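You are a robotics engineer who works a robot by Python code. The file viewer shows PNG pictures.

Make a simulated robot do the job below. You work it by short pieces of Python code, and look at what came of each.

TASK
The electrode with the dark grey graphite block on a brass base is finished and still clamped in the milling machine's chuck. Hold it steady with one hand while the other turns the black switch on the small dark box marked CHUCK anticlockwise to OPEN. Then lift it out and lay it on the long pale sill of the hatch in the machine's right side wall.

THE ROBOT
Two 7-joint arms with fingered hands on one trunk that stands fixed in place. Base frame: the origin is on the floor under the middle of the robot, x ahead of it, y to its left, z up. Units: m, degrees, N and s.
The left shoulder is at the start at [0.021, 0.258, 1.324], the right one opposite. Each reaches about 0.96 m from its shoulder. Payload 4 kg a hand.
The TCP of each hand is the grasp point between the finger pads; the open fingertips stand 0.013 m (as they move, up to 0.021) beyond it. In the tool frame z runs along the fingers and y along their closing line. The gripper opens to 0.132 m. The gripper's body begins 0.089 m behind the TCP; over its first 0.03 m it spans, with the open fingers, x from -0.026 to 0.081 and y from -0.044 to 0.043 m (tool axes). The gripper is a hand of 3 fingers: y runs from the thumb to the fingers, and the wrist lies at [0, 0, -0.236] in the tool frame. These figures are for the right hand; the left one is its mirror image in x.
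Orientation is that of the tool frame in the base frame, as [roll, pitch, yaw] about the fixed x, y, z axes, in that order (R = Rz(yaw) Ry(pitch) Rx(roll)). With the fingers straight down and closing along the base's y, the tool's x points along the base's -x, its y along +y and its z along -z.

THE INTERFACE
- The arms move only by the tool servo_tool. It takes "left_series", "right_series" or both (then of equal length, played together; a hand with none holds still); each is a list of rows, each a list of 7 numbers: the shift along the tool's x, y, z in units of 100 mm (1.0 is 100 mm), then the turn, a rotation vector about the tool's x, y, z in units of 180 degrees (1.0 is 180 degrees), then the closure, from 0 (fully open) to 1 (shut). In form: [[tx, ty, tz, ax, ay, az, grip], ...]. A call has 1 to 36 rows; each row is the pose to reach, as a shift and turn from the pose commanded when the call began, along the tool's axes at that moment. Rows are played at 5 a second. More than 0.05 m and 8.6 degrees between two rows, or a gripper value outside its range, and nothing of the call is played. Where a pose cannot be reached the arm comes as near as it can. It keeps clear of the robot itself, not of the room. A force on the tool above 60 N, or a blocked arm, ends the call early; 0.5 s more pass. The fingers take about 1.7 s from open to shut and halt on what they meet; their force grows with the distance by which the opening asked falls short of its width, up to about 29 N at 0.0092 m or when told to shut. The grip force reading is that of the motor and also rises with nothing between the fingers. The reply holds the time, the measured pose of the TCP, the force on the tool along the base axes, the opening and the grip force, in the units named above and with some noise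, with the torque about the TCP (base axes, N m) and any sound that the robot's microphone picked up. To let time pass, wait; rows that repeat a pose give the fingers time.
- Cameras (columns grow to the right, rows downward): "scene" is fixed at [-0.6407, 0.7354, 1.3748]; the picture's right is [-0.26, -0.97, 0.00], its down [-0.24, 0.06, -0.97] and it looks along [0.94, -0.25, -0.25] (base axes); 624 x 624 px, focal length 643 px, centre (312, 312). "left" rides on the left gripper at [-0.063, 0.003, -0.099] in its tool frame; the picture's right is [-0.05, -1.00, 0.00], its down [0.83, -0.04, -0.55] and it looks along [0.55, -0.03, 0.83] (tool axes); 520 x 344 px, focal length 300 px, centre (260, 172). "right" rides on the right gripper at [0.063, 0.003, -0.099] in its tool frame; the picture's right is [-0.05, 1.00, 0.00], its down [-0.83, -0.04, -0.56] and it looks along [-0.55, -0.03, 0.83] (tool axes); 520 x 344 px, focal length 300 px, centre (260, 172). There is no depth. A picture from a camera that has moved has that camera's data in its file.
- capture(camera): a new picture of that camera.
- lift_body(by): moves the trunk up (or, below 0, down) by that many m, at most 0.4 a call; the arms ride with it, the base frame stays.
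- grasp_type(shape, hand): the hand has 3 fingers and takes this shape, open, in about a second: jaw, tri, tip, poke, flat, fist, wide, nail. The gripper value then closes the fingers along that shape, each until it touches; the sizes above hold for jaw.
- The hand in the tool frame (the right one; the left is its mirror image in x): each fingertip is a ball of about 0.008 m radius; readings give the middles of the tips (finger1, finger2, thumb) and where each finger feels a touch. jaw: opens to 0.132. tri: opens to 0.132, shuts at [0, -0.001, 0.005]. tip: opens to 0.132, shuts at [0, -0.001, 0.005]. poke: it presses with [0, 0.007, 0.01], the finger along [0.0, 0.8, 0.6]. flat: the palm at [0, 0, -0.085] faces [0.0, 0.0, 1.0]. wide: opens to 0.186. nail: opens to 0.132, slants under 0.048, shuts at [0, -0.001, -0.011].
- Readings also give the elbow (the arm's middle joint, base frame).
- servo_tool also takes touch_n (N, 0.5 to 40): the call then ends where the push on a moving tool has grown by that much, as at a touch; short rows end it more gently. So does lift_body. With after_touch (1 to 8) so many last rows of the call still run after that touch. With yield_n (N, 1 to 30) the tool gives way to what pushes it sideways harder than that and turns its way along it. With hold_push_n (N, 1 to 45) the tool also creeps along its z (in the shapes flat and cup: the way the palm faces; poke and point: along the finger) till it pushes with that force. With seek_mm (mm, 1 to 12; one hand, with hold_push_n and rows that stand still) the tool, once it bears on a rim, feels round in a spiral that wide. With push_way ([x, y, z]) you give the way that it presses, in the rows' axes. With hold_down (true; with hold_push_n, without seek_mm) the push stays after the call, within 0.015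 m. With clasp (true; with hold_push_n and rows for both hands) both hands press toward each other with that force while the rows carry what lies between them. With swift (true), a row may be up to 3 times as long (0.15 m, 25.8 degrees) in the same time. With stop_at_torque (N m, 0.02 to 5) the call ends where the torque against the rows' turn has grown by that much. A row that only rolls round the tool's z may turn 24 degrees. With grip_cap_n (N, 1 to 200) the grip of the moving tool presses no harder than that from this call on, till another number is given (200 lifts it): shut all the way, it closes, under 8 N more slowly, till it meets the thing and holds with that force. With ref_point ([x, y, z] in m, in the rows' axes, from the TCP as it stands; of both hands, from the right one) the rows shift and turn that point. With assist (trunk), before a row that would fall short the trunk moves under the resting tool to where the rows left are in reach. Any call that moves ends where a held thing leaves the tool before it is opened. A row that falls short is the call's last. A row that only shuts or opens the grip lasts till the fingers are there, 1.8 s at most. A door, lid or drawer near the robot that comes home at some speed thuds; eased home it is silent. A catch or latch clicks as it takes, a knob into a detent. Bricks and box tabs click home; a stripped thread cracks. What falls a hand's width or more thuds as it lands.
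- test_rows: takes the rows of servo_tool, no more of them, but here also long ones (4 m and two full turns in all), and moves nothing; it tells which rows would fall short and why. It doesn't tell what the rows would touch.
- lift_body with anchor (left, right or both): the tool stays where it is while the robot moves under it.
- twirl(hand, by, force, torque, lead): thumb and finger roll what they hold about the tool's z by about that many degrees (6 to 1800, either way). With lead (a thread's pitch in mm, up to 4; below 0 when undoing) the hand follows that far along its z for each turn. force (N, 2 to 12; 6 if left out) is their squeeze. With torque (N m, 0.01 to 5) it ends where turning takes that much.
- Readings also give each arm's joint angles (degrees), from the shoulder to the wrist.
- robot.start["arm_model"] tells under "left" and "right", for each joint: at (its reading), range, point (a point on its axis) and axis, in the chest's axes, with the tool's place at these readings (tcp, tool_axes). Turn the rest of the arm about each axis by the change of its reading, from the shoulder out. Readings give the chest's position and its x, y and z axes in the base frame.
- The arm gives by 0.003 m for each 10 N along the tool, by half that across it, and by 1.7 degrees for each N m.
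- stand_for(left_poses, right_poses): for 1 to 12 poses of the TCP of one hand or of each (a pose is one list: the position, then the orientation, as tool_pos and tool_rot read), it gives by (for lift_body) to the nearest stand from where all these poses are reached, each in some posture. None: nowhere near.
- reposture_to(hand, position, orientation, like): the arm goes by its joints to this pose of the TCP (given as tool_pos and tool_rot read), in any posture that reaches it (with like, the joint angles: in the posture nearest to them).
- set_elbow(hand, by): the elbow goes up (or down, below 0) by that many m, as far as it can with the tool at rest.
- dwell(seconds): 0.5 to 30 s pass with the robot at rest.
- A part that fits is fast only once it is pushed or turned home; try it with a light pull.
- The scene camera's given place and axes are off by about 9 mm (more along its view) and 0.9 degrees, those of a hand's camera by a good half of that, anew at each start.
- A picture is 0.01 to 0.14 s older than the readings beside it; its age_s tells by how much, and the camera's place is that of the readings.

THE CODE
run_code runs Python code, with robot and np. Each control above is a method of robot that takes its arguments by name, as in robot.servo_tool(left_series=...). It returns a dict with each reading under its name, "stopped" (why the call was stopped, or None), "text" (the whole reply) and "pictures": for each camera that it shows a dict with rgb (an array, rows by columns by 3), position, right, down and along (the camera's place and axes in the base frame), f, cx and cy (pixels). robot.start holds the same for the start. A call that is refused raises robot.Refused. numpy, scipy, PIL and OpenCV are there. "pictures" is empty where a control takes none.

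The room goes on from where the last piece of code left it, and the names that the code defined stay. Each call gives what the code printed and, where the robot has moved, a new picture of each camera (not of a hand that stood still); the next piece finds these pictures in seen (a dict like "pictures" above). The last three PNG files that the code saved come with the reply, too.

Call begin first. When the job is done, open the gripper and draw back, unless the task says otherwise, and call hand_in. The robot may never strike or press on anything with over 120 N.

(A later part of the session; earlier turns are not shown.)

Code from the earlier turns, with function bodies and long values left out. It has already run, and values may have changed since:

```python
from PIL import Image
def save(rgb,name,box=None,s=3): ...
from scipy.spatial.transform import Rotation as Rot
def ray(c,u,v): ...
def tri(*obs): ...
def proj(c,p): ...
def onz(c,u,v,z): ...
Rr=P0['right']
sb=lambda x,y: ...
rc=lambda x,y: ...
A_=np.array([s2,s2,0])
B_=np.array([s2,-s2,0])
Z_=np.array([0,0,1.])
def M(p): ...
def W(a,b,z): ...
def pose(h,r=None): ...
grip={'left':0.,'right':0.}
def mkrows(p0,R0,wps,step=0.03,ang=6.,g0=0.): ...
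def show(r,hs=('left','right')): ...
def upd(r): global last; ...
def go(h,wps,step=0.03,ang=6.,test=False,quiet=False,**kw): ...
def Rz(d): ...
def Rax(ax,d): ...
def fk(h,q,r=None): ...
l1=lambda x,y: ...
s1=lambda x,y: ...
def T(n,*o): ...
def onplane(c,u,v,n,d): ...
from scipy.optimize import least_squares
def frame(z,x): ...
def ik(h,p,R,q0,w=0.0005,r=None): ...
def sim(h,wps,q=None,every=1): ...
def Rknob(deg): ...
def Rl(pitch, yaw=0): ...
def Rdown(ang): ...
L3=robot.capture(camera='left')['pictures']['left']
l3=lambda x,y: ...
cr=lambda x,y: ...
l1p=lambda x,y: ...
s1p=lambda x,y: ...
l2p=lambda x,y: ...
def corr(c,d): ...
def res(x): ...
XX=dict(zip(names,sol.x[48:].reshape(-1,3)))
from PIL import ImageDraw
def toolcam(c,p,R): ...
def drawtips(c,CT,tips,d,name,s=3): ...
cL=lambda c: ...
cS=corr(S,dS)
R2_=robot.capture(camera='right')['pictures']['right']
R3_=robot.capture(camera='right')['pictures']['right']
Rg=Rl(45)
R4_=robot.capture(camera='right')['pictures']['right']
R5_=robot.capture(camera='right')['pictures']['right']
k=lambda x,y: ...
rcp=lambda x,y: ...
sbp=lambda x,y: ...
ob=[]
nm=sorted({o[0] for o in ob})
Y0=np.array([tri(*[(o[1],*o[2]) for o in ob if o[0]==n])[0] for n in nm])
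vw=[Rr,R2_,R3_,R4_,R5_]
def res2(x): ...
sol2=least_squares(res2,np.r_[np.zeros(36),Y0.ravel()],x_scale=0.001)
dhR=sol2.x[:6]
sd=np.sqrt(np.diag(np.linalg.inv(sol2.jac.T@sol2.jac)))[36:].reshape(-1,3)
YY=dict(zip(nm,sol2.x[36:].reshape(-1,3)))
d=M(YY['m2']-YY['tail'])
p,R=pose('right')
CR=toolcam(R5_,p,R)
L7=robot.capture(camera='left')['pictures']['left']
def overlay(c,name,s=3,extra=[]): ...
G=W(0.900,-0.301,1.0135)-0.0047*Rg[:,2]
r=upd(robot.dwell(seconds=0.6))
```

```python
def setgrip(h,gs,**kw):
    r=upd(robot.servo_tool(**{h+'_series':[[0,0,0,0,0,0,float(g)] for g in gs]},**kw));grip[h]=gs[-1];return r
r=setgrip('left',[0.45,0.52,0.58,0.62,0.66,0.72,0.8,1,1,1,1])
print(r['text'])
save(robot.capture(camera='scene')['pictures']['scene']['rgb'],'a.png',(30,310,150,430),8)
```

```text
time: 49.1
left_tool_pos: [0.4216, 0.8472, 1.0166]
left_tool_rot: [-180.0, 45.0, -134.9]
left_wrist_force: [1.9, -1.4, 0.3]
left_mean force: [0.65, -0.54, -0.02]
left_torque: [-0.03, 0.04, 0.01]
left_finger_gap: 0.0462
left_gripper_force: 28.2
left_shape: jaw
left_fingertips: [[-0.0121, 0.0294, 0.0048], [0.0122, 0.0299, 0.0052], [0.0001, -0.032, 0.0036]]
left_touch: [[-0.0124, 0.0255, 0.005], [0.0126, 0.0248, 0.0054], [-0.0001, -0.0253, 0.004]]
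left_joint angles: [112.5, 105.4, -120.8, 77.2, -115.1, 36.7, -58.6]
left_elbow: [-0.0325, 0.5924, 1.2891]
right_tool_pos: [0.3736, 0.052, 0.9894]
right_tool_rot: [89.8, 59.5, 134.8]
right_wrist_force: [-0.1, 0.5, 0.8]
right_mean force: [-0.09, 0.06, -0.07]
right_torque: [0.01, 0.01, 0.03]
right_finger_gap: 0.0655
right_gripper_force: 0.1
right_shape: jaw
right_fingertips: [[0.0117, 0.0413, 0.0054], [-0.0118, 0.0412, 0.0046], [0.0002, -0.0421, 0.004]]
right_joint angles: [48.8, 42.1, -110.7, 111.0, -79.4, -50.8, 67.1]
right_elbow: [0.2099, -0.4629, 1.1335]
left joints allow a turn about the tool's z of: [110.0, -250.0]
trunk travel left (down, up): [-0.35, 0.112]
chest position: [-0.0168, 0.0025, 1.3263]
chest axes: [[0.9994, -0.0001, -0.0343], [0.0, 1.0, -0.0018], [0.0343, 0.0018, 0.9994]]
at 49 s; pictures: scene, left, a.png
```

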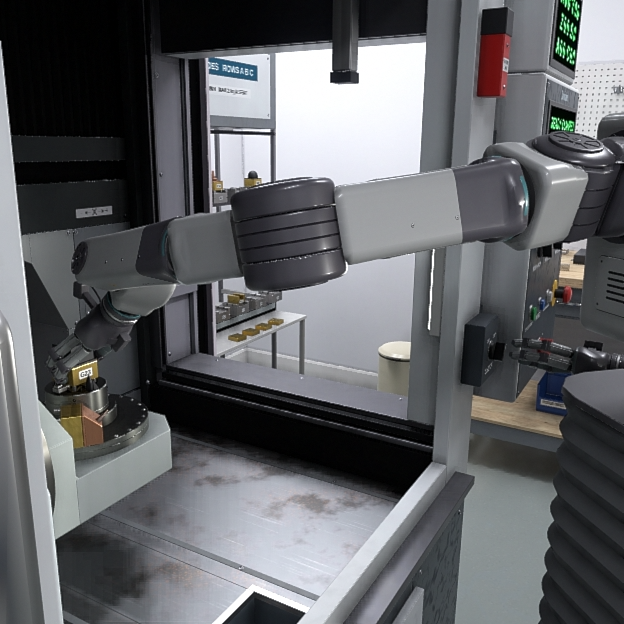

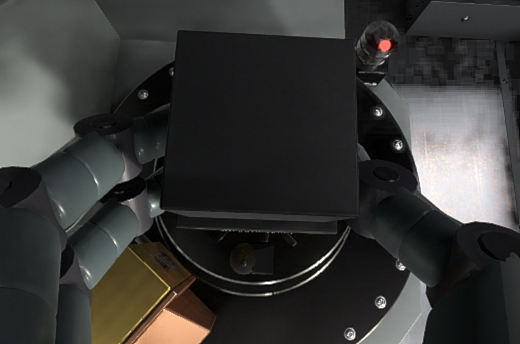

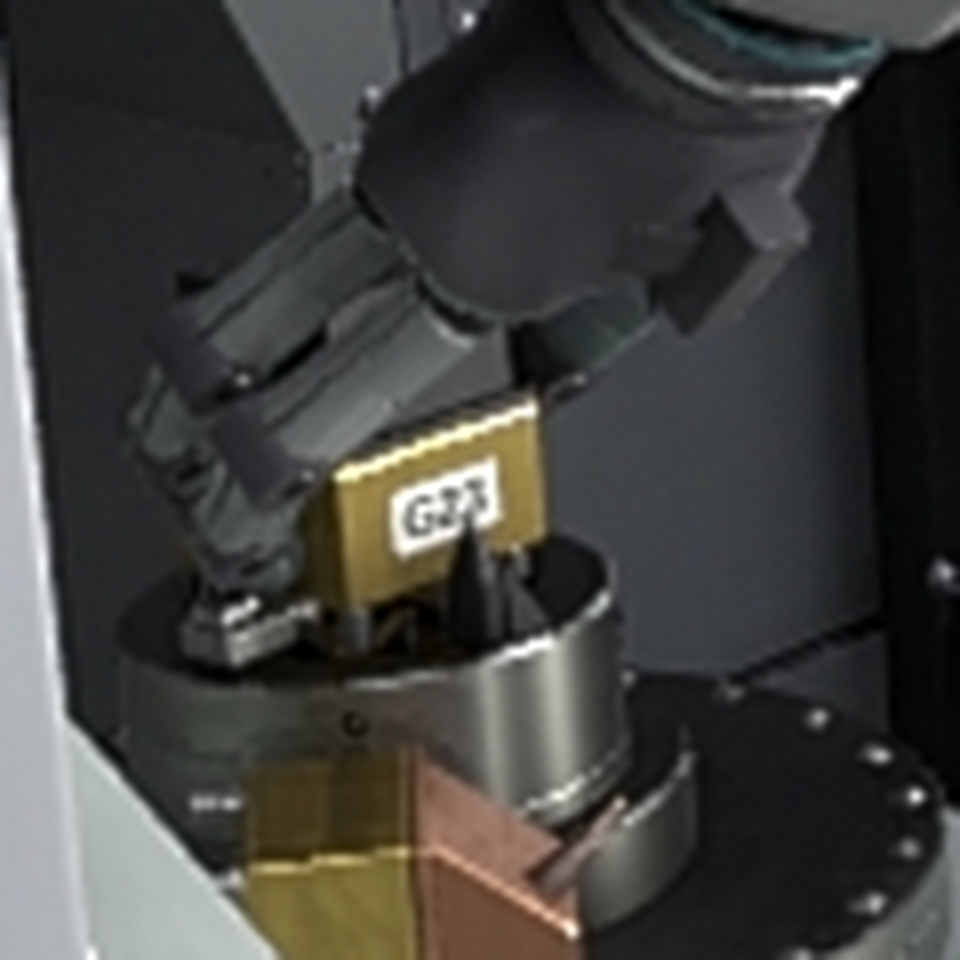

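```python
Lg=seen['left'];pLg,RLg=pose('left')
K=W(0.334,0.226,0.991)
r=go('right',[(K-0.02*A_,Rknob(30),0.72)],step=0.005)
r=go('right',[(K,Rknob(30),0.72)],step=0.004,touch_n=4)
r=upd(robot.dwell(seconds=0.6));print(r['text'])
save(robot.capture(camera='scene')['pictures']['scene']['rgb'],'a.png',(450,300,570,400),8)
```

```text
t 50.2 stopped: None
right pos [0.3833, 0.0614, 0.9921] M [0.3145 0.2276 0.9921] rot [90.2, 60.3, 135.2] F [0.1, 0.0, 0.1] T [-0.01, 0.01, -0.01] gap 0.0396 gf 0.0
   q [49.0, 40.5, -109.8, 110.0, -77.7, -50.0, 65.4] elbowM [-0.1701  0.4805  1.1328]
t 51.6 stopped: None
right pos [0.3958, 0.076, 0.9904] M [0.3336 0.2261 0.9904] rot [89.6, 60.0, 134.6] F [-0.7, -0.1, 0.7] T [0.0, -0.02, 0.02] gap 0.037 gf 0.1
   q [50.0, 37.8, -109.4, 107.8, -76.0, -49.9, 65.7] elbowM [-0.152   0.4743  1.1248]
time: 52.2
left_tool_pos: [0.4216, 0.8473, 1.0166]
left_tool_rot: [-180.0, 45.0, -134.9]
left_wrist_force: [2.2, -1.8, -0.2]
left_mean force: [1.8, -1.25, 0.14]
left_torque: [0.03, 0.03, -0.01]
left_finger_gap: 0.0462
left_gripper_force: 29.2
left_shape: jaw
left_fingertips: [[-0.0121, 0.0294, 0.0048], [0.0122, 0.0299, 0.0052], [0.0001, -0.032, 0.0036]]
left_touch: [[-0.0119, 0.025, 0.0051], [0.0119, 0.0246, 0.0041], [0.0, -0.0263, 0.0032]]
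left_joint angles: [112.6, 105.6, -120.5, 77.4, -115.2, 36.9, -58.7]
left_elbow: [-0.0314, 0.593, 1.2846]
right_tool_pos: [0.3956, 0.0765, 0.99]
right_tool_rot: [89.6, 60.0, 134.6]
right_wrist_force: [0.1, -0.1, 0.6]
right_mean force: [-0.23, -0.01, 0.14]
right_torque: [-0.02, 0.0, -0.01]
right_finger_gap: 0.037
right_gripper_force: 0.0
right_shape: jaw
right_fingertips: [[0.0119, 0.0264, 0.0058], [-0.012, 0.0261, 0.0049], [-0.0001, -0.0274, 0.0047]]
right_joint angles: [50.0, 37.7, -109.4, 107.7, -76.0, -49.9, 65.7]
right_elbow: [0.2284, -0.4426, 1.1255]
trunk travel left (down, up): [-0.35, 0.112]
chest position: [-0.0166, 0.0032, 1.324]
chest axes: [[0.9994, -0.0001, -0.0353], [0.0, 1.0, -0.0019], [0.0353, 0.0019, 0.9994]]
at 52 s; pictures: scene, right, a.png
```

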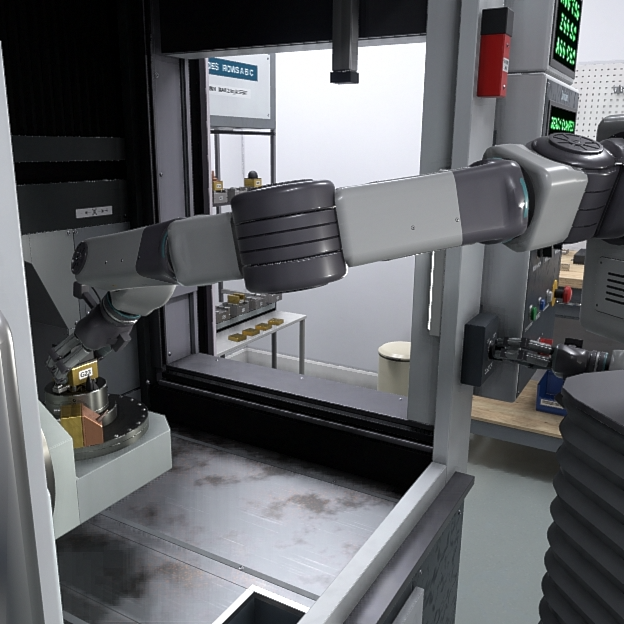

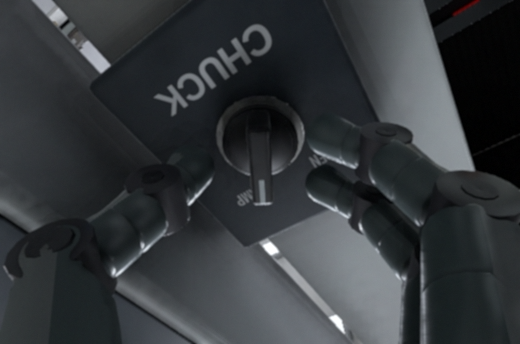

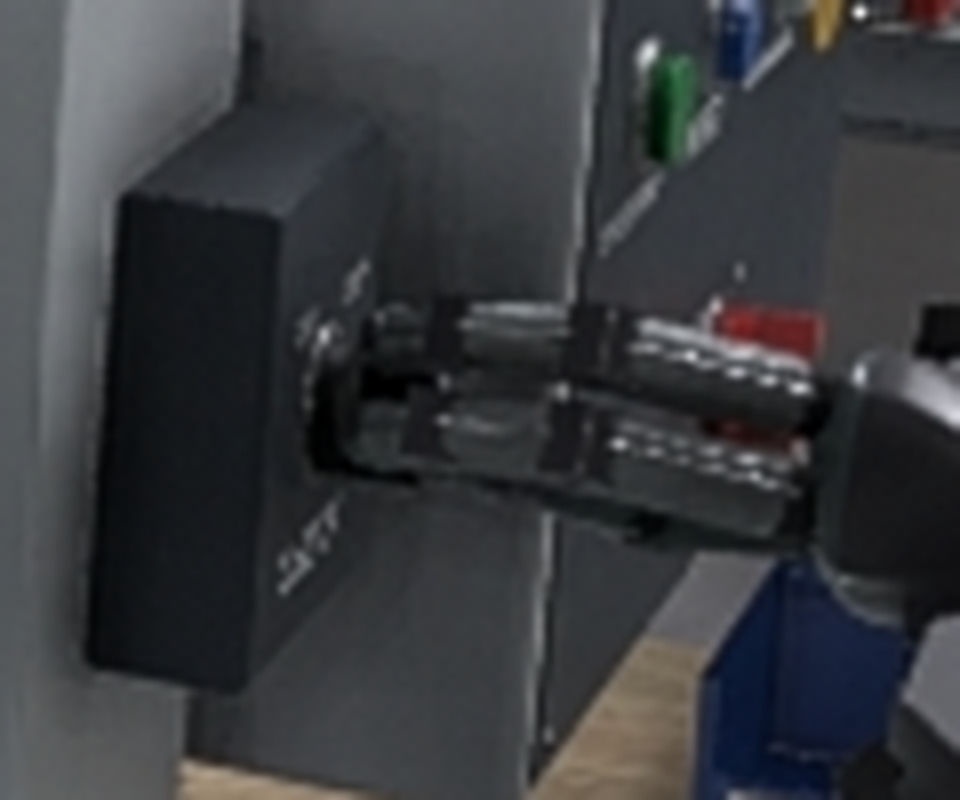

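```python
r=setgrip('right',[0.8,0.86,0.9,0.94,1,1,1,1],grip_cap_n=18)
print(r['text'])
```

```text
time: 55.3
left_tool_pos: [0.4216, 0.8473, 1.0166]
left_tool_rot: [-180.0, 45.0, -134.9]
left_wrist_force: [1.0, -0.9, -0.1]
left_mean force: [1.86, -1.11, -0.04]
left_torque: [0.01, 0.02, 0.02]
left_finger_gap: 0.0459
left_gripper_force: 28.4
left_shape: jaw
left_fingertips: [[-0.0121, 0.0294, 0.0048], [0.0122, 0.0299, 0.0052], [0.0001, -0.032, 0.0036]]
left_touch: [[-0.0121, 0.0249, 0.005], [0.0123, 0.0244, 0.0053], [0.0003, -0.026, 0.0047]]
left_joint angles: [112.6, 105.6, -120.5, 77.4, -115.2, 37.0, -58.8]
left_elbow: [-0.0314, 0.593, 1.2846]
right_tool_pos: [0.3954, 0.0761, 0.9906]
right_tool_rot: [89.5, 60.0, 134.5]
right_wrist_force: [1.9, -0.4, -0.9]
right_mean force: [0.45, -0.06, 0.14]
right_torque: [-0.01, -0.03, 0.02]
right_finger_gap: 0.0113
right_gripper_force: 18.2
right_shape: jaw
right_fingertips: [[0.0118, 0.0115, 0.0033], [-0.0119, 0.0113, 0.0039], [-0.0002, -0.0095, 0.0021]]
right_touch: [[0.012, 0.0052, 0.0025], [-0.0127, 0.0046, 0.0038], [-0.0001, -0.0043, 0.0018]]
right_joint angles: [50.0, 37.7, -109.4, 107.7, -76.0, -49.9, 65.7]
right_elbow: [0.2284, -0.4426, 1.1255]
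right joints allow a turn about the tool's z of: [110.0, -250.0]
trunk travel left (down, up): [-0.35, 0.112]
chest position: [-0.0163, 0.0032, 1.324]
chest axes: [[0.9994, -0.0001, -0.0356], [0.0, 1.0, -0.0019], [0.0356, 0.0019, 0.9994]]
at 55 s; pictures: scene, right
```

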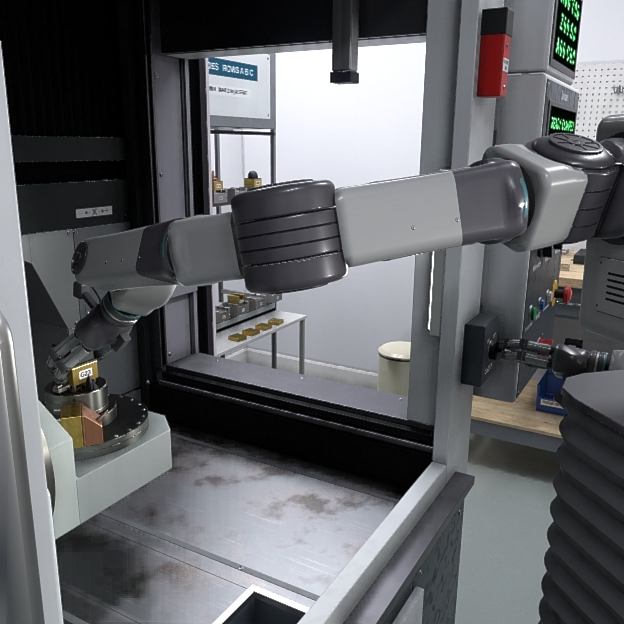

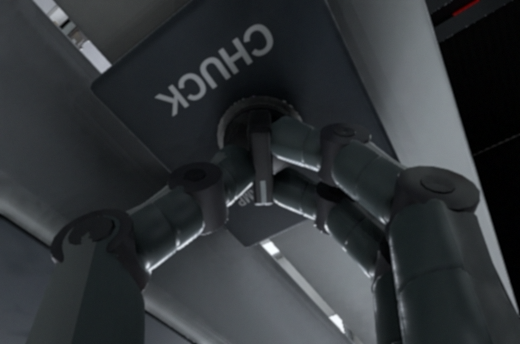

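```python
print(np.degrees(Rot.from_matrix(Rknob(30).T@Rknob(-30)).as_rotvec()))
rows=[[0,0,0,0,0,-a/180,1] for a in np.arange(3,61,3.)]
r=upd(robot.servo_tool(right_series=[[float(x) for x in w] for w in rows],stop_at_torque=0.5))
print(r['text'])
```

```text
[  0.  -0. -60.]
time: 59.6
left_tool_pos: [0.4213, 0.8474, 1.0167]
left_tool_rot: [-180.0, 45.0, -134.9]
left_wrist_force: [0.5, -1.7, 0.4]
left_torque: [0.04, 0.02, 0.0]
left_finger_gap: 0.0459
left_gripper_force: 28.9
left_shape: jaw
left_fingertips: [[-0.0121, 0.0294, 0.0048], [0.0122, 0.0299, 0.0052], [0.0001, -0.032, 0.0036]]
left_touch: [[-0.0122, 0.0252, 0.0046], [0.0121, 0.0247, 0.0045], [0.0005, -0.0264, 0.0037]]
left_joint angles: [112.5, 105.5, -120.5, 77.3, -115.1, 36.9, -58.7]
left_elbow: [-0.0314, 0.593, 1.2846]
right_tool_pos: [0.3965, 0.0755, 0.9913]
right_tool_rot: [-89.5, 60.3, -44.4]
right_wrist_force: [-2.7, 0.2, 1.0]
right_torque: [-0.03, 0.01, 0.06]
right_finger_gap: 0.0084
right_gripper_force: 18.0
right_shape: jaw
right_fingertips: [[0.0123, 0.0107, 0.0037], [-0.0112, 0.0112, 0.0051], [-0.0008, -0.0093, 0.0025]]
right_touch: [[0.012, 0.0059, 0.004], [-0.0113, 0.0054, 0.0056], [-0.0005, -0.0024, 0.0039]]
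right_joint angles: [55.4, 36.2, -115.4, 107.9, -73.6, -53.6, 7.7]
right_elbow: [0.2444, -0.4341, 1.1402]
right joints allow a turn about the tool's z of: [170.0, -190.0]
trunk travel left (down, up): [-0.35, 0.112]
chest position: [-0.0173, 0.002, 1.3247]
chest axes: [[0.9994, -0.0001, -0.0347], [0.0, 1.0, -0.002], [0.0347, 0.002, 0.9994]]
heard: click
at 60 s; pictures: scene, right
```

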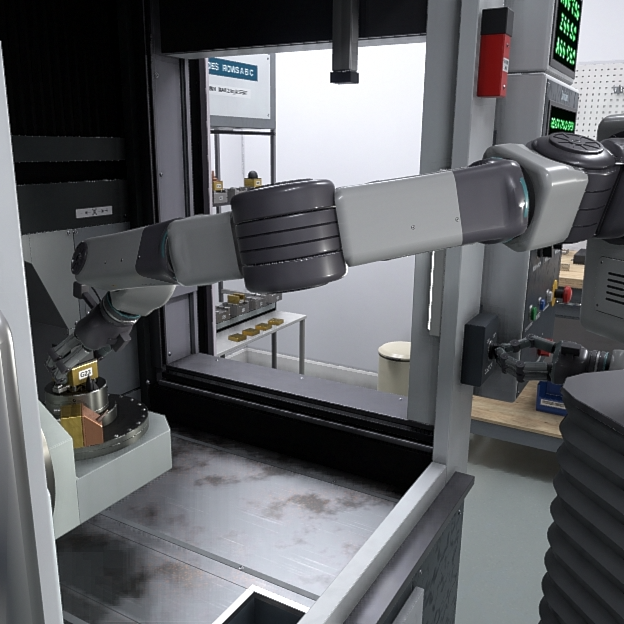

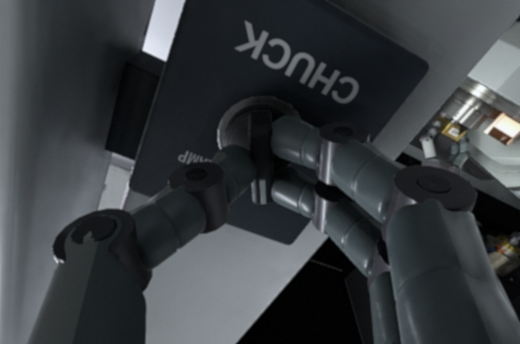

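```python
r=setgrip('right',[0.9,0.82,0.75,0.7,0.7,0.7]);print(r.get('heard'))
p,R=pose('right')
r=go('right',[(p-0.04*A_,R,0.7),(p-0.045*A_,R,0.5)],step=0.008)
r=upd(robot.dwell(seconds=1.0));print(r['text'])
R6_=robot.capture(camera='right')['pictures']['right']
save(R6_['rgb'],'a.png',(130,0,390,250),4)
save(robot.capture(camera='scene')['pictures']['scene']['rgb'],'b.png',(520,70,620,170),8)
```

```text
None
t 63.9 stopped: None
right pos [0.3636, 0.0443, 0.9902] M [0.2884 0.2258 0.9902] rot [-89.5, 60.4, -44.4] F [0.4, 0.1, -0.6] T [-0.02, -0.04, 0.0] gap 0.0654 gf 0.1
   q [53.9, 41.9, -117.5, 112.8, -77.9, -55.3, 7.7] elbowM [-0.1681  0.4856  1.1465]
time: 64.9
left_tool_pos: [0.4213, 0.8474, 1.0167]
left_tool_rot: [-180.0, 45.0, -134.9]
left_wrist_force: [1.0, -1.2, -0.1]
left_mean force: [0.35, -0.33, -0.1]
left_torque: [-0.02, -0.01, -0.03]
left_finger_gap: 0.0459
left_gripper_force: 29.1
left_shape: jaw
left_fingertips: [[-0.0121, 0.0294, 0.0048], [0.0122, 0.0299, 0.0052], [0.0001, -0.032, 0.0036]]
left_touch: [[-0.0115, 0.0251, 0.0055], [0.0119, 0.0254, 0.0046], [0.0003, -0.0258, 0.0038]]
left_joint angles: [112.5, 105.6, -120.5, 77.3, -115.1, 36.9, -58.8]
left_elbow: [-0.0314, 0.593, 1.2846]
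right_tool_pos: [0.3636, 0.0443, 0.9902]
right_tool_rot: [-89.4, 60.4, -44.4]
right_wrist_force: [0.1, -0.6, -0.5]
right_mean force: [-0.14, 0.1, 0.1]
right_torque: [0.03, -0.01, -0.02]
right_finger_gap: 0.0654
right_gripper_force: 0.0
right_shape: jaw
right_fingertips: [[0.0122, 0.0408, 0.0053], [-0.0122, 0.0413, 0.005], [0.0007, -0.042, 0.0043]]
right_joint angles: [53.9, 41.9, -117.5, 112.8, -77.9, -55.3, 7.7]
right_elbow: [0.2245, -0.4622, 1.1465]
trunk travel left (down, up): [-0.35, 0.112]
chest position: [-0.017, 0.0021, 1.3246]
chest axes: [[0.9994, -0.0001, -0.035], [0.0, 1.0, -0.0019], [0.035, 0.0019, 0.9994]]
at 65 s; pictures: scene, right, a.png, b.png
```

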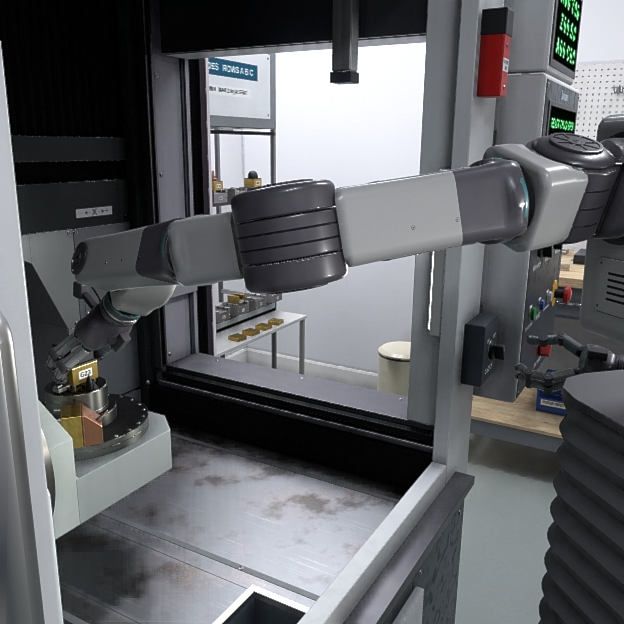

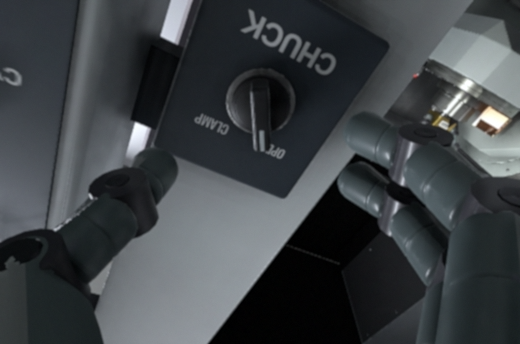

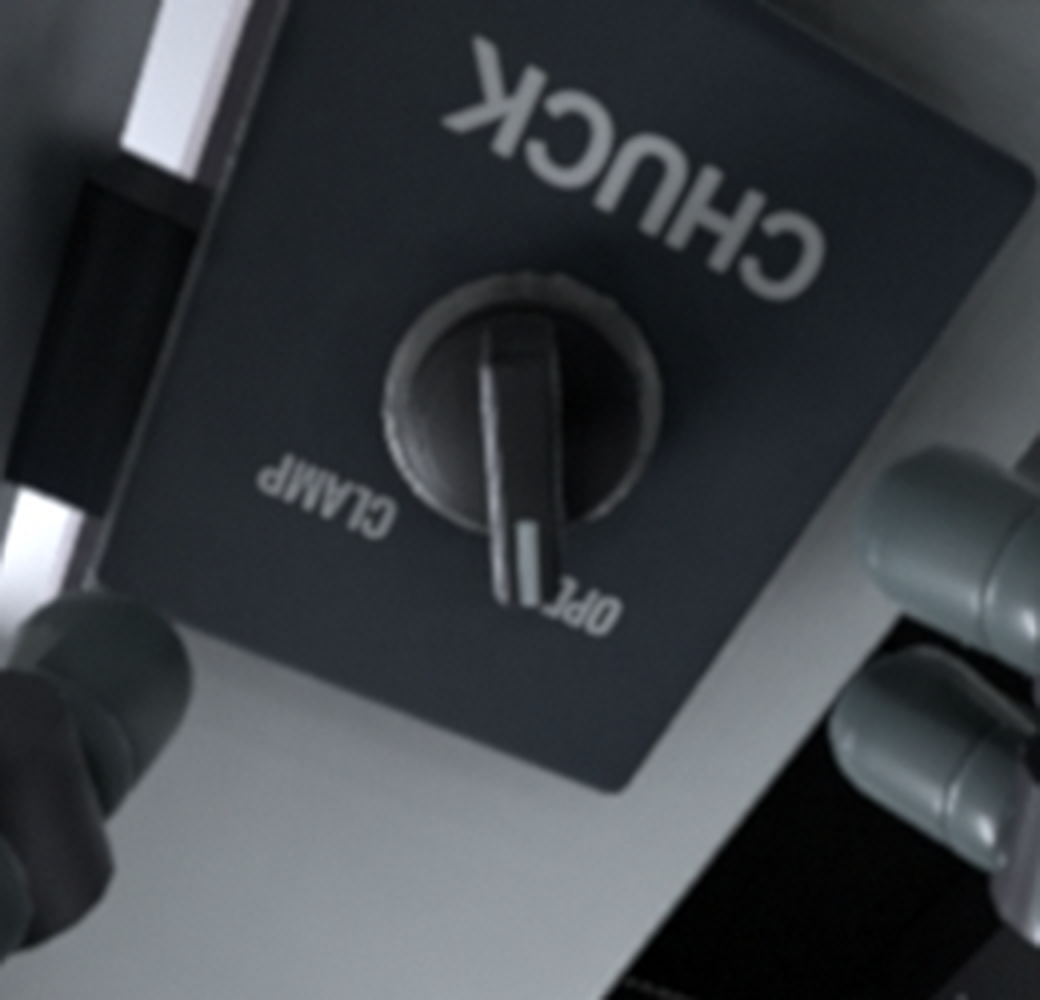

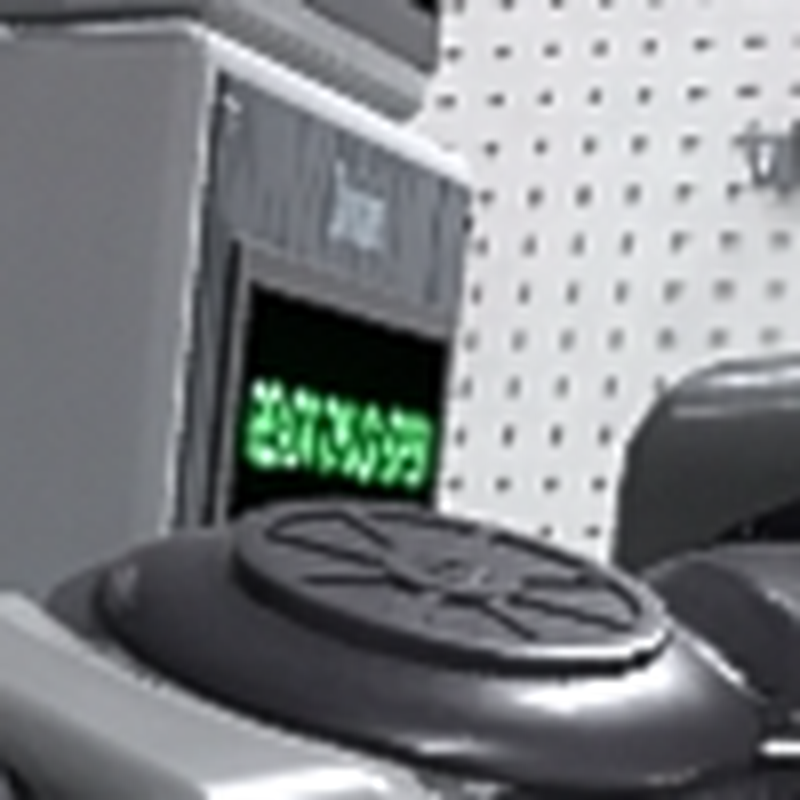

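```python
p,R=pose('left')
r=go('left',[(p+0.012*Z_,R,1)],step=0.002,touch_n=16)
r=upd(robot.dwell(seconds=0.8));print(r['text'])
save(robot.capture(camera='scene')['pictures']['scene']['rgb'],'a.png',(30,310,150,430),8)
```

```text
t 66.6 stopped: None
left pos [0.4214, 0.847, 1.0277] M [ 0.8969 -0.3009  1.0277] rot [-180.0, 45.0, -135.0] F [0.4, 0.1, -8.6] T [0.0, 0.04, 0.04] gap 0.0459 gf 29.1
   q [112.3, 106.2, -118.4, 78.3, -115.2, 38.7, -59.5] elbowM [ 0.391  -0.4424  1.2871]
time: 67.4
left_tool_pos: [0.4211, 0.8478, 1.0277]
left_tool_rot: [-179.9, 45.0, -135.0]
left_wrist_force: [0.2, -0.7, -8.2]
left_mean force: [-0.26, 0.04, -7.89]
left_torque: [-0.02, 0.01, -0.03]
left_finger_gap: 0.0459
left_gripper_force: 28.6
left_shape: jaw
left_fingertips: [[-0.0121, 0.0294, 0.0048], [0.0122, 0.0299, 0.0052], [0.0001, -0.032, 0.0036]]
left_touch: [[-0.0121, 0.0256, 0.0052], [0.0126, 0.0254, 0.0052], [0.0005, -0.0264, 0.0038]]
left_joint angles: [112.3, 106.3, -118.2, 78.4, -115.2, 38.8, -59.6]
left_elbow: [-0.0378, 0.5919, 1.2826]
right_tool_pos: [0.3638, 0.0447, 0.9901]
right_tool_rot: [-89.5, 60.4, -44.5]
right_wrist_force: [-0.2, -0.2, 0.4]
right_mean force: [0.1, 0.4, -0.08]
right_torque: [0.0, 0.0, -0.02]
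right_finger_gap: 0.0654
right_gripper_force: 0.0
right_shape: jaw
right_fingertips: [[0.0122, 0.0408, 0.0053], [-0.0122, 0.0413, 0.005], [0.0007, -0.042, 0.0043]]
right_joint angles: [53.9, 42.0, -117.6, 112.9, -78.0, -55.4, 7.8]
right_elbow: [0.225, -0.4657, 1.1429]
trunk travel left (down, up): [-0.35, 0.112]
chest position: [-0.0161, 0.0042, 1.3249]
chest axes: [[0.9994, -0.0001, -0.0354], [0.0, 1.0, -0.003], [0.0354, 0.003, 0.9994]]
at 67 s; pictures: scene, left, a.png
```

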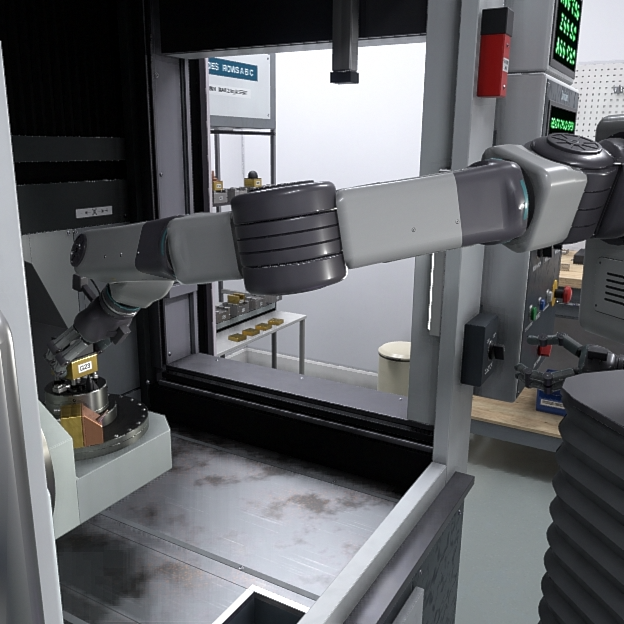

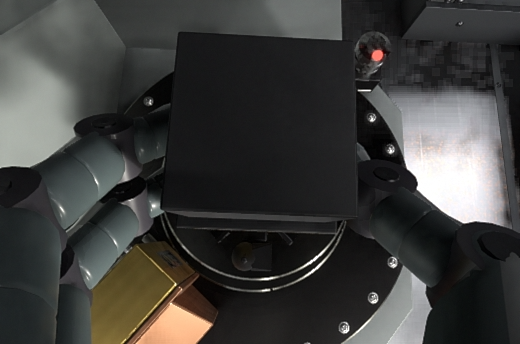

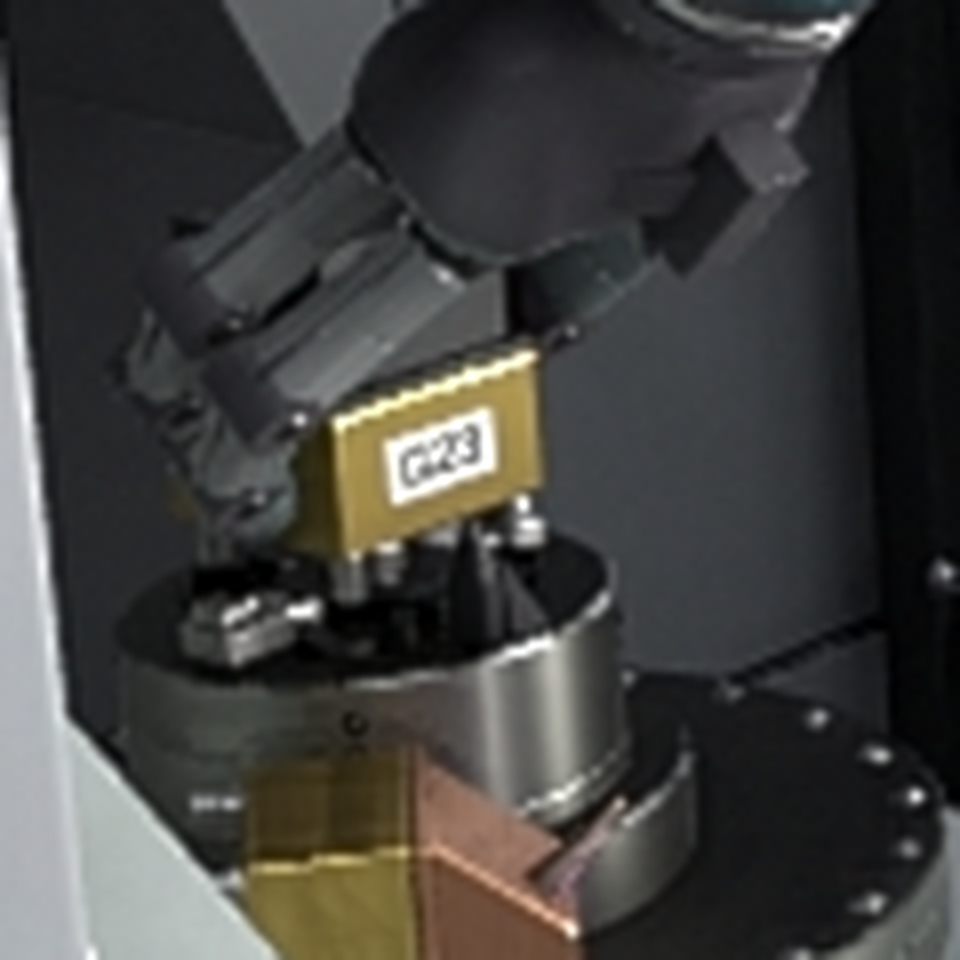

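```python
p,R=pose('left')
r=go('left',[(p+0.10*Z_,R,1)],step=0.004,touch_n=8)
r=upd(robot.dwell(seconds=0.6));show(r,('left',));print(r.get('left_touch'),r.get('heard'))
S8=robot.capture(camera='scene')['pictures']['scene']
save(S8['rgb'],'a.png',(10,250,190,430),6)
```

```text
t 72.9 stopped: None
left pos [0.4209, 0.8483, 1.1288] M [ 0.8975 -0.3022  1.1288] rot [-179.9, 45.1, -134.9] F [0.7, 0.0, -8.4] T [-0.04, 0.02, -0.01] gap 0.0459 gf 29.2
   q [114.0, 108.2, -104.9, 81.6, -114.4, 52.7, -66.1] elbowM [ 0.3826 -0.4543  1.2906]
t 73.5 stopped: None
left pos [0.4227, 0.8471, 1.1266] M [ 0.8979 -0.3001  1.1266] rot [-179.8, 45.0, -135.0] F [-1.1, 0.1, -8.6] T [-0.01, 0.03, 0.01] gap 0.0459 gf 29.0
   q [114.0, 108.3, -104.9, 81.8, -114.5, 52.7, -65.9] elbowM [ 0.3826 -0.4543  1.2906]
[[-0.0122, 0.0238, 0.0047], [0.012, 0.024, 0.0048], [-0.0001, -0.0264, 0.0038]] None
at 74 s; pictures: scene, left, a.png
```

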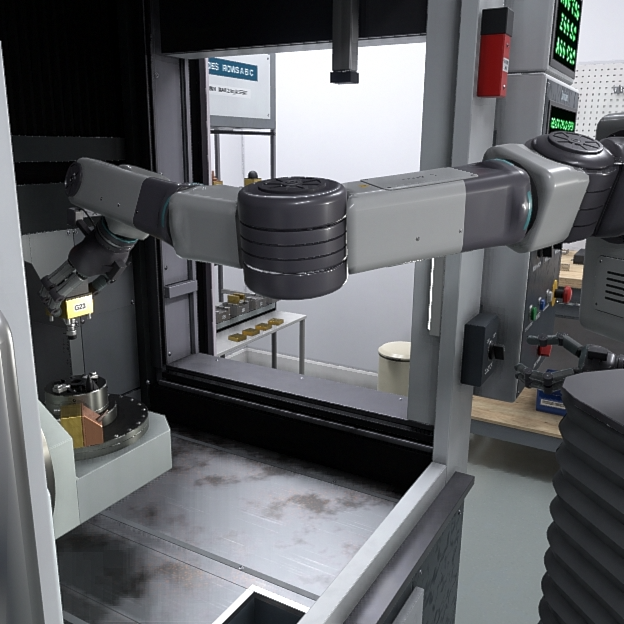

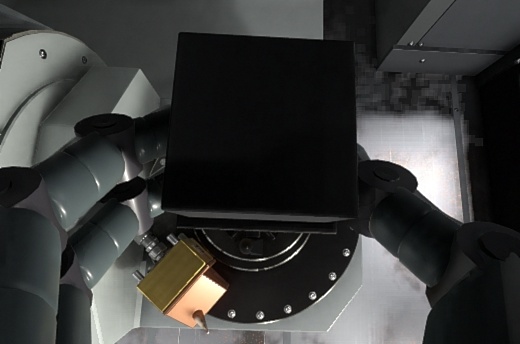

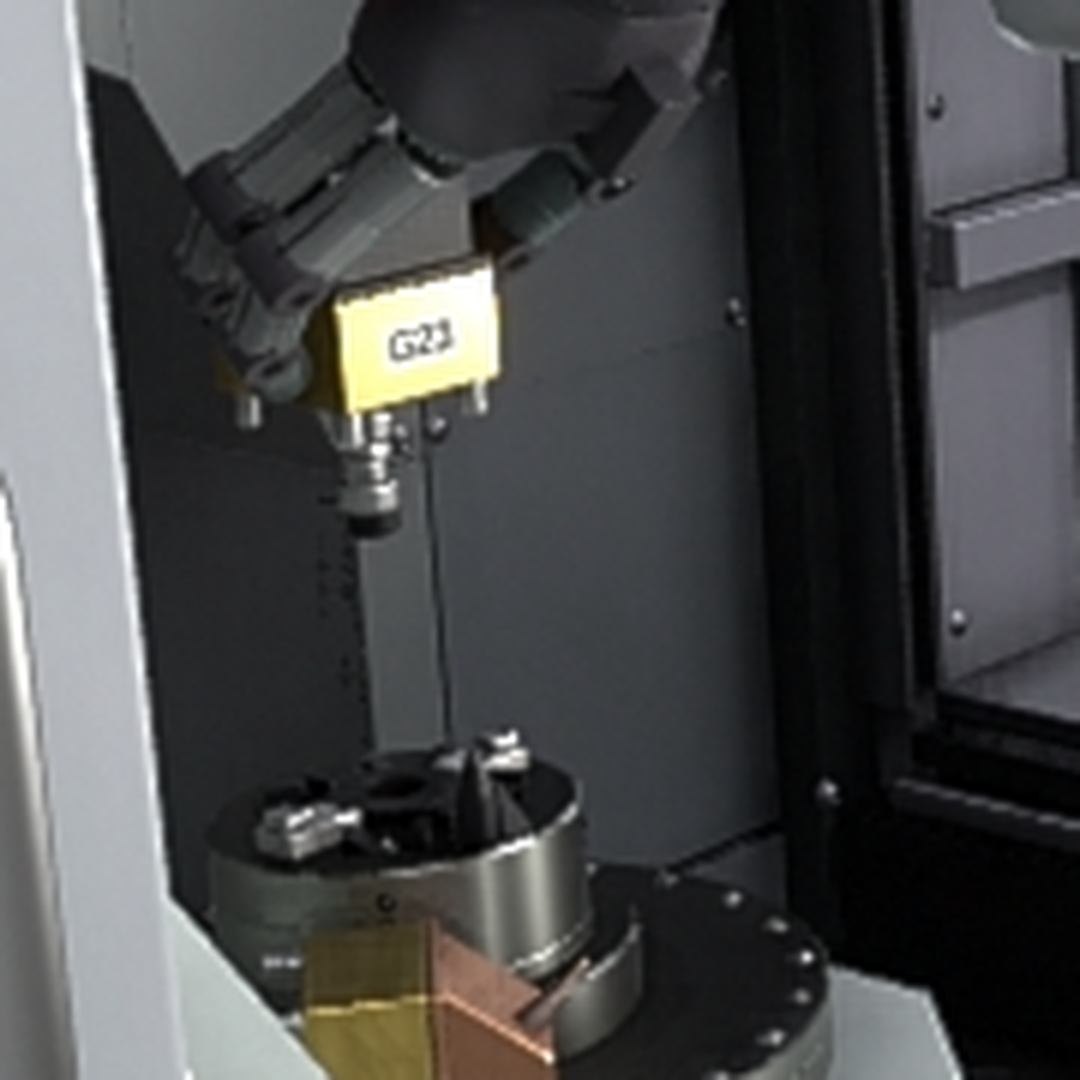

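```python
def Rlay(psi,pitch=45):
    h=np.cos(np.radians(psi))*A_+np.sin(np.radians(psi))*B_;t=np.radians(pitch)
    return frame(np.cos(t)*h-np.sin(t)*Z_,np.sin(t)*h+np.cos(t)*Z_)
for n,(x,y) in dict(inner1=(230,391),inner2=(902,415),outer1=(200,272),outer2=(880,298),post=(993,424)).items():
    print(n,M(onz(cL(L3),*l2p(x,y),0.836)))
for u,v in[(168,366),(407,420),(196,353),(300,394),(408,396)]:print(M(onz(cS,u,v,0.836)))
c1=[(W(0.80,-0.22,1.13),Rl(55),1),(W(0.72,-0.12,1.08),Rdown(235),1)]
c2=[(W(0.70,-0.04,1.03),Rdown(370),1)]
c3=[(W(0.74,0.08,1.0),Rlay(35),1),(W(0.74,0.222,0.93),Rlay(35),1),(W(0.74,0.222,0.86),Rlay(35),1)]
sim('left',c1+c2+c3,every=2)
p,R=pose('left');print(robot.test_rows(left_series=mkrows(p,R,c1+c2+c3,0.05,10,1))['text'])
```

```text
inner1 [0.9747 0.1682 0.836 ]
inner2 [0.4977 0.1703 0.836 ]
outer1 [1.0425 0.2852 0.836 ]
outer2 [0.4991 0.2828 0.836 ]
post [0.4358 0.1656 0.836 ]
[1.1299 0.1628 0.836 ]
[0.4971 0.1639 0.836 ]
[1.1374 0.2787 0.836 ]
[0.7534 0.1726 0.836 ]
[0.5432 0.2851 0.836 ]
0 [ 113.  109. -103.   89. -116.   59.  -61.] 0.0 elb [ 0.38 -0.46  1.29] wr [ 0.71 -0.27  1.31]
2 [ 112.  110. -101.  100. -116.   71.  -53.] 0.0 elb [ 0.38 -0.46  1.29] wr [ 0.66 -0.22  1.32]
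4 [ 111.  100. -104.   94. -105.   83.  -45.] 0.0 elb [ 0.42 -0.43  1.31] wr [ 0.69 -0.17  1.33]
6 [ 108.   90. -108.   86.  -90.   89.  -39.] 0.0 elb [ 0.46 -0.39  1.32] wr [ 0.72 -0.12  1.32]
8 [ 107.   89. -108.   87.  -90.   87.  -15.] 0.0 elb [ 0.46 -0.38  1.33] wr [ 0.72 -0.11  1.31]
10 [ 107.   88. -109.   87.  -89.   86.    9.] 0.0 elb [ 0.47 -0.38  1.33] wr [ 0.71 -0.09  1.3 ]
12 [ 106.   86. -110.   87.  -89.   84.   33.] 0.0 elb [ 0.48 -0.37  1.33] wr [ 0.71 -0.08  1.29]
14 [ 105.   84. -110.   87.  -88.   83.   57.] 0.0 elb [ 0.48 -0.36  1.33] wr [ 0.71 -0.07  1.28]
16 [ 104.   83. -111.   87.  -88.   81.   81.] 0.0 elb [ 0.49 -0.35  1.33] wr [ 0.7  -0.05  1.27]
18 [ 103.   81. -111.   87.  -88.   80.  105.] 0.0 elb [ 0.49 -0.34  1.33] wr [ 0.7  -0.04  1.27]
20 [ 101.   83. -112.   97. -101.   57.  117.] 0.0 elb [ 0.48 -0.36  1.33] wr [ 0.65 -0.03  1.23]
22 [  96.   80. -112.  103. -131.   39.  146.] 0.0 elb [ 0.49 -0.34  1.32] wr [ 0.6  -0.02  1.17]
24 [  89.   62. -110.   91. -137.   40.  159.] 0.0 elb [ 0.53 -0.24  1.31] wr [0.6  0.08 1.12]
26 [  82.   51. -109.   80. -141.   37.  165.] 0.0 elb [ 0.54 -0.18  1.28] wr [0.6  0.13 1.06]
every row is in reach
left fingertips at the last pose, as now bent (base frame): [[0.678, 0.337, 0.847], [0.695, 0.34, 0.864], [0.675, 0.399, 0.857]]
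at 74 s; pictures: scene
```

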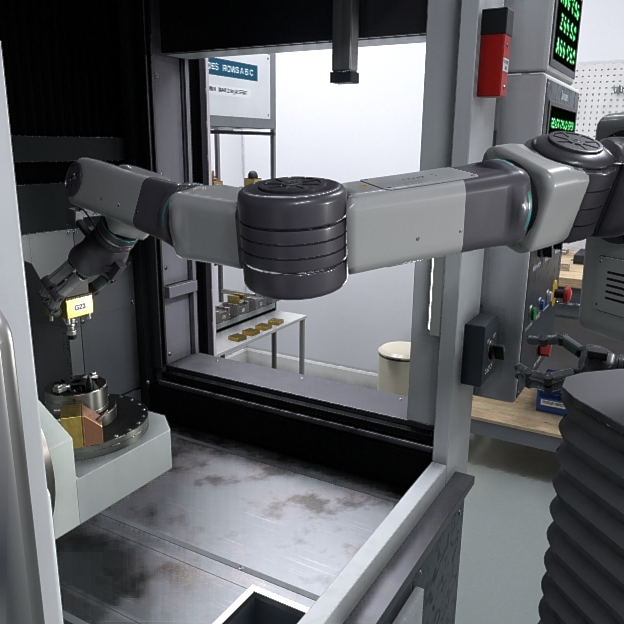

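```python
r=go('left',c1,step=0.012,ang=3)
print(r.get('left_touch'))
c2=[(W(0.70,-0.04,1.03),Rdown(350),1)]
r=go('left',c2,step=0.012,ang=4)
print(r.get('left_touch'),r.get('heard'))
for psi in (45,55,65):
    c3=[(W(0.73,0.08,1.0),Rlay(psi),1),(W(0.73,0.224,0.93),Rlay(psi),1),(W(0.73,0.224,0.86),Rlay(psi),1)]
    print(psi);sim('left',c3,every=2)
```

```text
t 78.9 stopped: None
left pos [0.4219, 0.594, 1.0809] M [ 0.7183 -0.1217  1.0809] rot [179.7, 0.2, -125.2] F [0.3, 0.3, -8.2] T [-0.04, 0.03, 0.02] gap 0.0458 gf 28.9
   q [104.7, 91.2, -102.6, 87.3, -90.6, 90.1, -39.1] elbowM [ 0.4551 -0.391   1.318 ]
[[-0.0133, 0.0243, 0.0048], [0.0125, 0.0243, 0.0051], [0.0, -0.0272, 0.0044]]
t 86.4 stopped: None
left pos [0.4684, 0.525, 1.0302] M [ 0.7024 -0.04    1.0302] rot [179.8, -0.1, -9.8] F [-0.7, 0.2, -8.7] T [-0.02, -0.06, 0.0] gap 0.0448 gf 29.4
   q [98.7, 81.6, -106.1, 87.2, -88.5, 80.7, 85.5] elbowM [ 0.4892 -0.3468  1.3317]
[[-0.0112, 0.0235, 0.0047], [0.0122, 0.0239, 0.004], [0.0002, -0.0272, 0.0035]] None
45
0 [  98.   84. -106.   92.  -91.   68.   91.] 0.0 elb [ 0.48 -0.36  1.33] wr [ 0.68 -0.05  1.26]
2 [  94.   86. -108.   99. -103.   41.  107.] 0.0 elb [ 0.48 -0.37  1.32] wr [ 0.63 -0.05  1.2 ]
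4 [  88.   75. -107.   97. -126.   31.  136.] 0.0 elb [ 0.51 -0.31  1.31] wr [0.61 0.01 1.14]
6 [  82.   57. -105.   83. -132.   31.  146.] 0.0 elb [ 0.53 -0.21  1.28] wr [0.61 0.11 1.1 ]
8 [  75.   52. -104.   76. -140.   26.  152.] 0.0 elb [ 0.53 -0.18  1.25] wr [0.61 0.11 1.03]
55
0 [  97.   84. -106.   91.  -89.   68.   87.] 0.0 elb [ 0.48 -0.36  1.33] wr [ 0.68 -0.05  1.26]
2 [  93.   86. -109.   97.  -92.   39.   91.] 0.0 elb [ 0.47 -0.37  1.32] wr [ 0.65 -0.06  1.2 ]
4 [  88.   76. -110.   92. -105.   22.  107.] 0.0 elb [ 0.5  -0.32  1.31] wr [ 0.63 -0.01  1.14]
6 [  83.   58. -108.   79. -114.   21.  121.] 0.0 elb [ 0.53 -0.22  1.29] wr [0.63 0.09 1.1 ]
8 [  75.   53. -108.   71. -118.   15.  125.] 0.0 elb [ 0.53 -0.19  1.25] wr [0.63 0.09 1.03]
65
0 [  97.   84. -106.   91.  -87.   68.   84.] 0.0 elb [ 0.48 -0.36  1.32] wr [ 0.68 -0.05  1.26]
2 [  92.   86. -109.   94.  -81.   38.   74.] 0.0 elb [ 0.47 -0.37  1.32] wr [ 0.66 -0.07  1.2 ]
4 [  85.   77. -112.   88.  -72.   18.   66.] 0.0 elb [ 0.5  -0.32  1.3 ] wr [ 0.66 -0.02  1.14]
6 [  83.   59. -114.   75.  -74.   13.   75.] 0.0 elb [ 0.53 -0.23  1.28] wr [0.66 0.07 1.1 ]
8 [  67.   55. -104.   67.  -65.    9.   60.] 0.001 elb [ 0.52 -0.21  1.23] wr [0.66 0.07 1.03]
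at 86 s; pictures: scene, left
```

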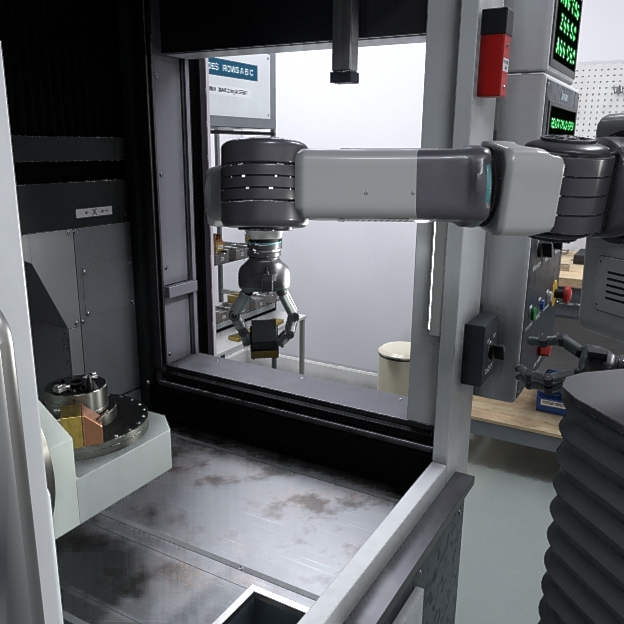

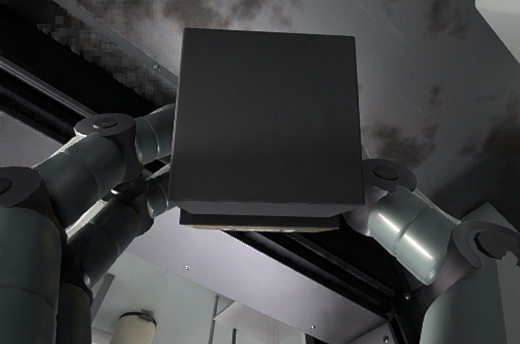

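```python
c3=[(W(0.73,0.08,1.0),Rlay(45),1),(W(0.73,0.222,0.94),Rlay(45),1)]
go('left',c3,step=0.012,ang=3,test=True)
r=go('left',c3,step=0.012,ang=3)
r=upd(robot.dwell(seconds=0.8));print(r['text'])
L9=robot.capture(camera='left')['pictures']['left']
S9=robot.capture(camera='scene')['pictures']['scene']
save(L9['rgb'],'a.png',(140,0,400,260),4)
save(Lg['rgb'],'b.png',(140,0,400,260),4)
save(S9['rgb'],'c.png',(240,260,420,430),6)
```

```text
every row is in reach
left fingertips at the last pose, as now bent (base frame): [[0.666, 0.329, 0.928], [0.684, 0.329, 0.944], [0.675, 0.391, 0.936]]
t 93.2 stopped: None
left pos [0.6721, 0.3572, 0.9404] M [0.7278 0.2227 0.9404] rot [-179.8, -44.7, -0.3] F [0.6, -0.1, -7.9] T [0.01, -0.05, -0.03] gap 0.0448 gf 28.3
   q [85.7, 58.1, -107.2, 86.0, -131.0, 32.5, 145.4] elbowM [ 0.532  -0.2184  1.2946]
time: 94.0
left_tool_pos: [0.672, 0.3574, 0.9404]
left_tool_rot: [-179.8, -44.7, -0.3]
left_wrist_force: [-0.6, -0.5, -8.3]
left_mean force: [-0.03, -0.15, -8.34]
left_torque: [-0.01, 0.0, -0.02]
left_finger_gap: 0.0448
left_gripper_force: 29.1
left_shape: jaw
left_fingertips: [[-0.012, 0.029, 0.0042], [0.0118, 0.0289, 0.0036], [0.0, -0.0316, 0.0047]]
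left_touch: [[-0.0117, 0.024, 0.0053], [0.0124, 0.0239, 0.0044], [0.0002, -0.0269, 0.0031]]
left_joint angles: [85.7, 58.1, -107.2, 86.0, -131.0, 32.5, 145.5]
left_elbow: [0.2218, 0.5306, 1.2946]
right_tool_pos: [0.3626, 0.0439, 0.9906]
right_tool_rot: [-90.2, 60.1, -45.1]
right_wrist_force: [0.4, 0.7, 0.2]
right_mean force: [-0.21, -0.33, -0.06]
right_torque: [-0.01, -0.02, 0.0]
right_finger_gap: 0.0655
right_gripper_force: 0.0
right_shape: jaw
right_fingertips: [[0.0122, 0.0408, 0.0053], [-0.0122, 0.0413, 0.005], [0.0007, -0.042, 0.0043]]
right_joint angles: [54.6, 41.6, -118.5, 113.2, -77.1, -55.9, 6.9]
right_elbow: [0.2319, -0.4638, 1.1487]
trunk travel left (down, up): [-0.354, 0.107]
chest position: [-0.0144, 0.0017, 1.3245]
chest axes: [[0.9993, 0.0, -0.0369], [0.0, 1.0, -0.0013], [0.0369, 0.0013, 0.9993]]
at 94 s; pictures: scene, left, a.png, b.png, c.png
```

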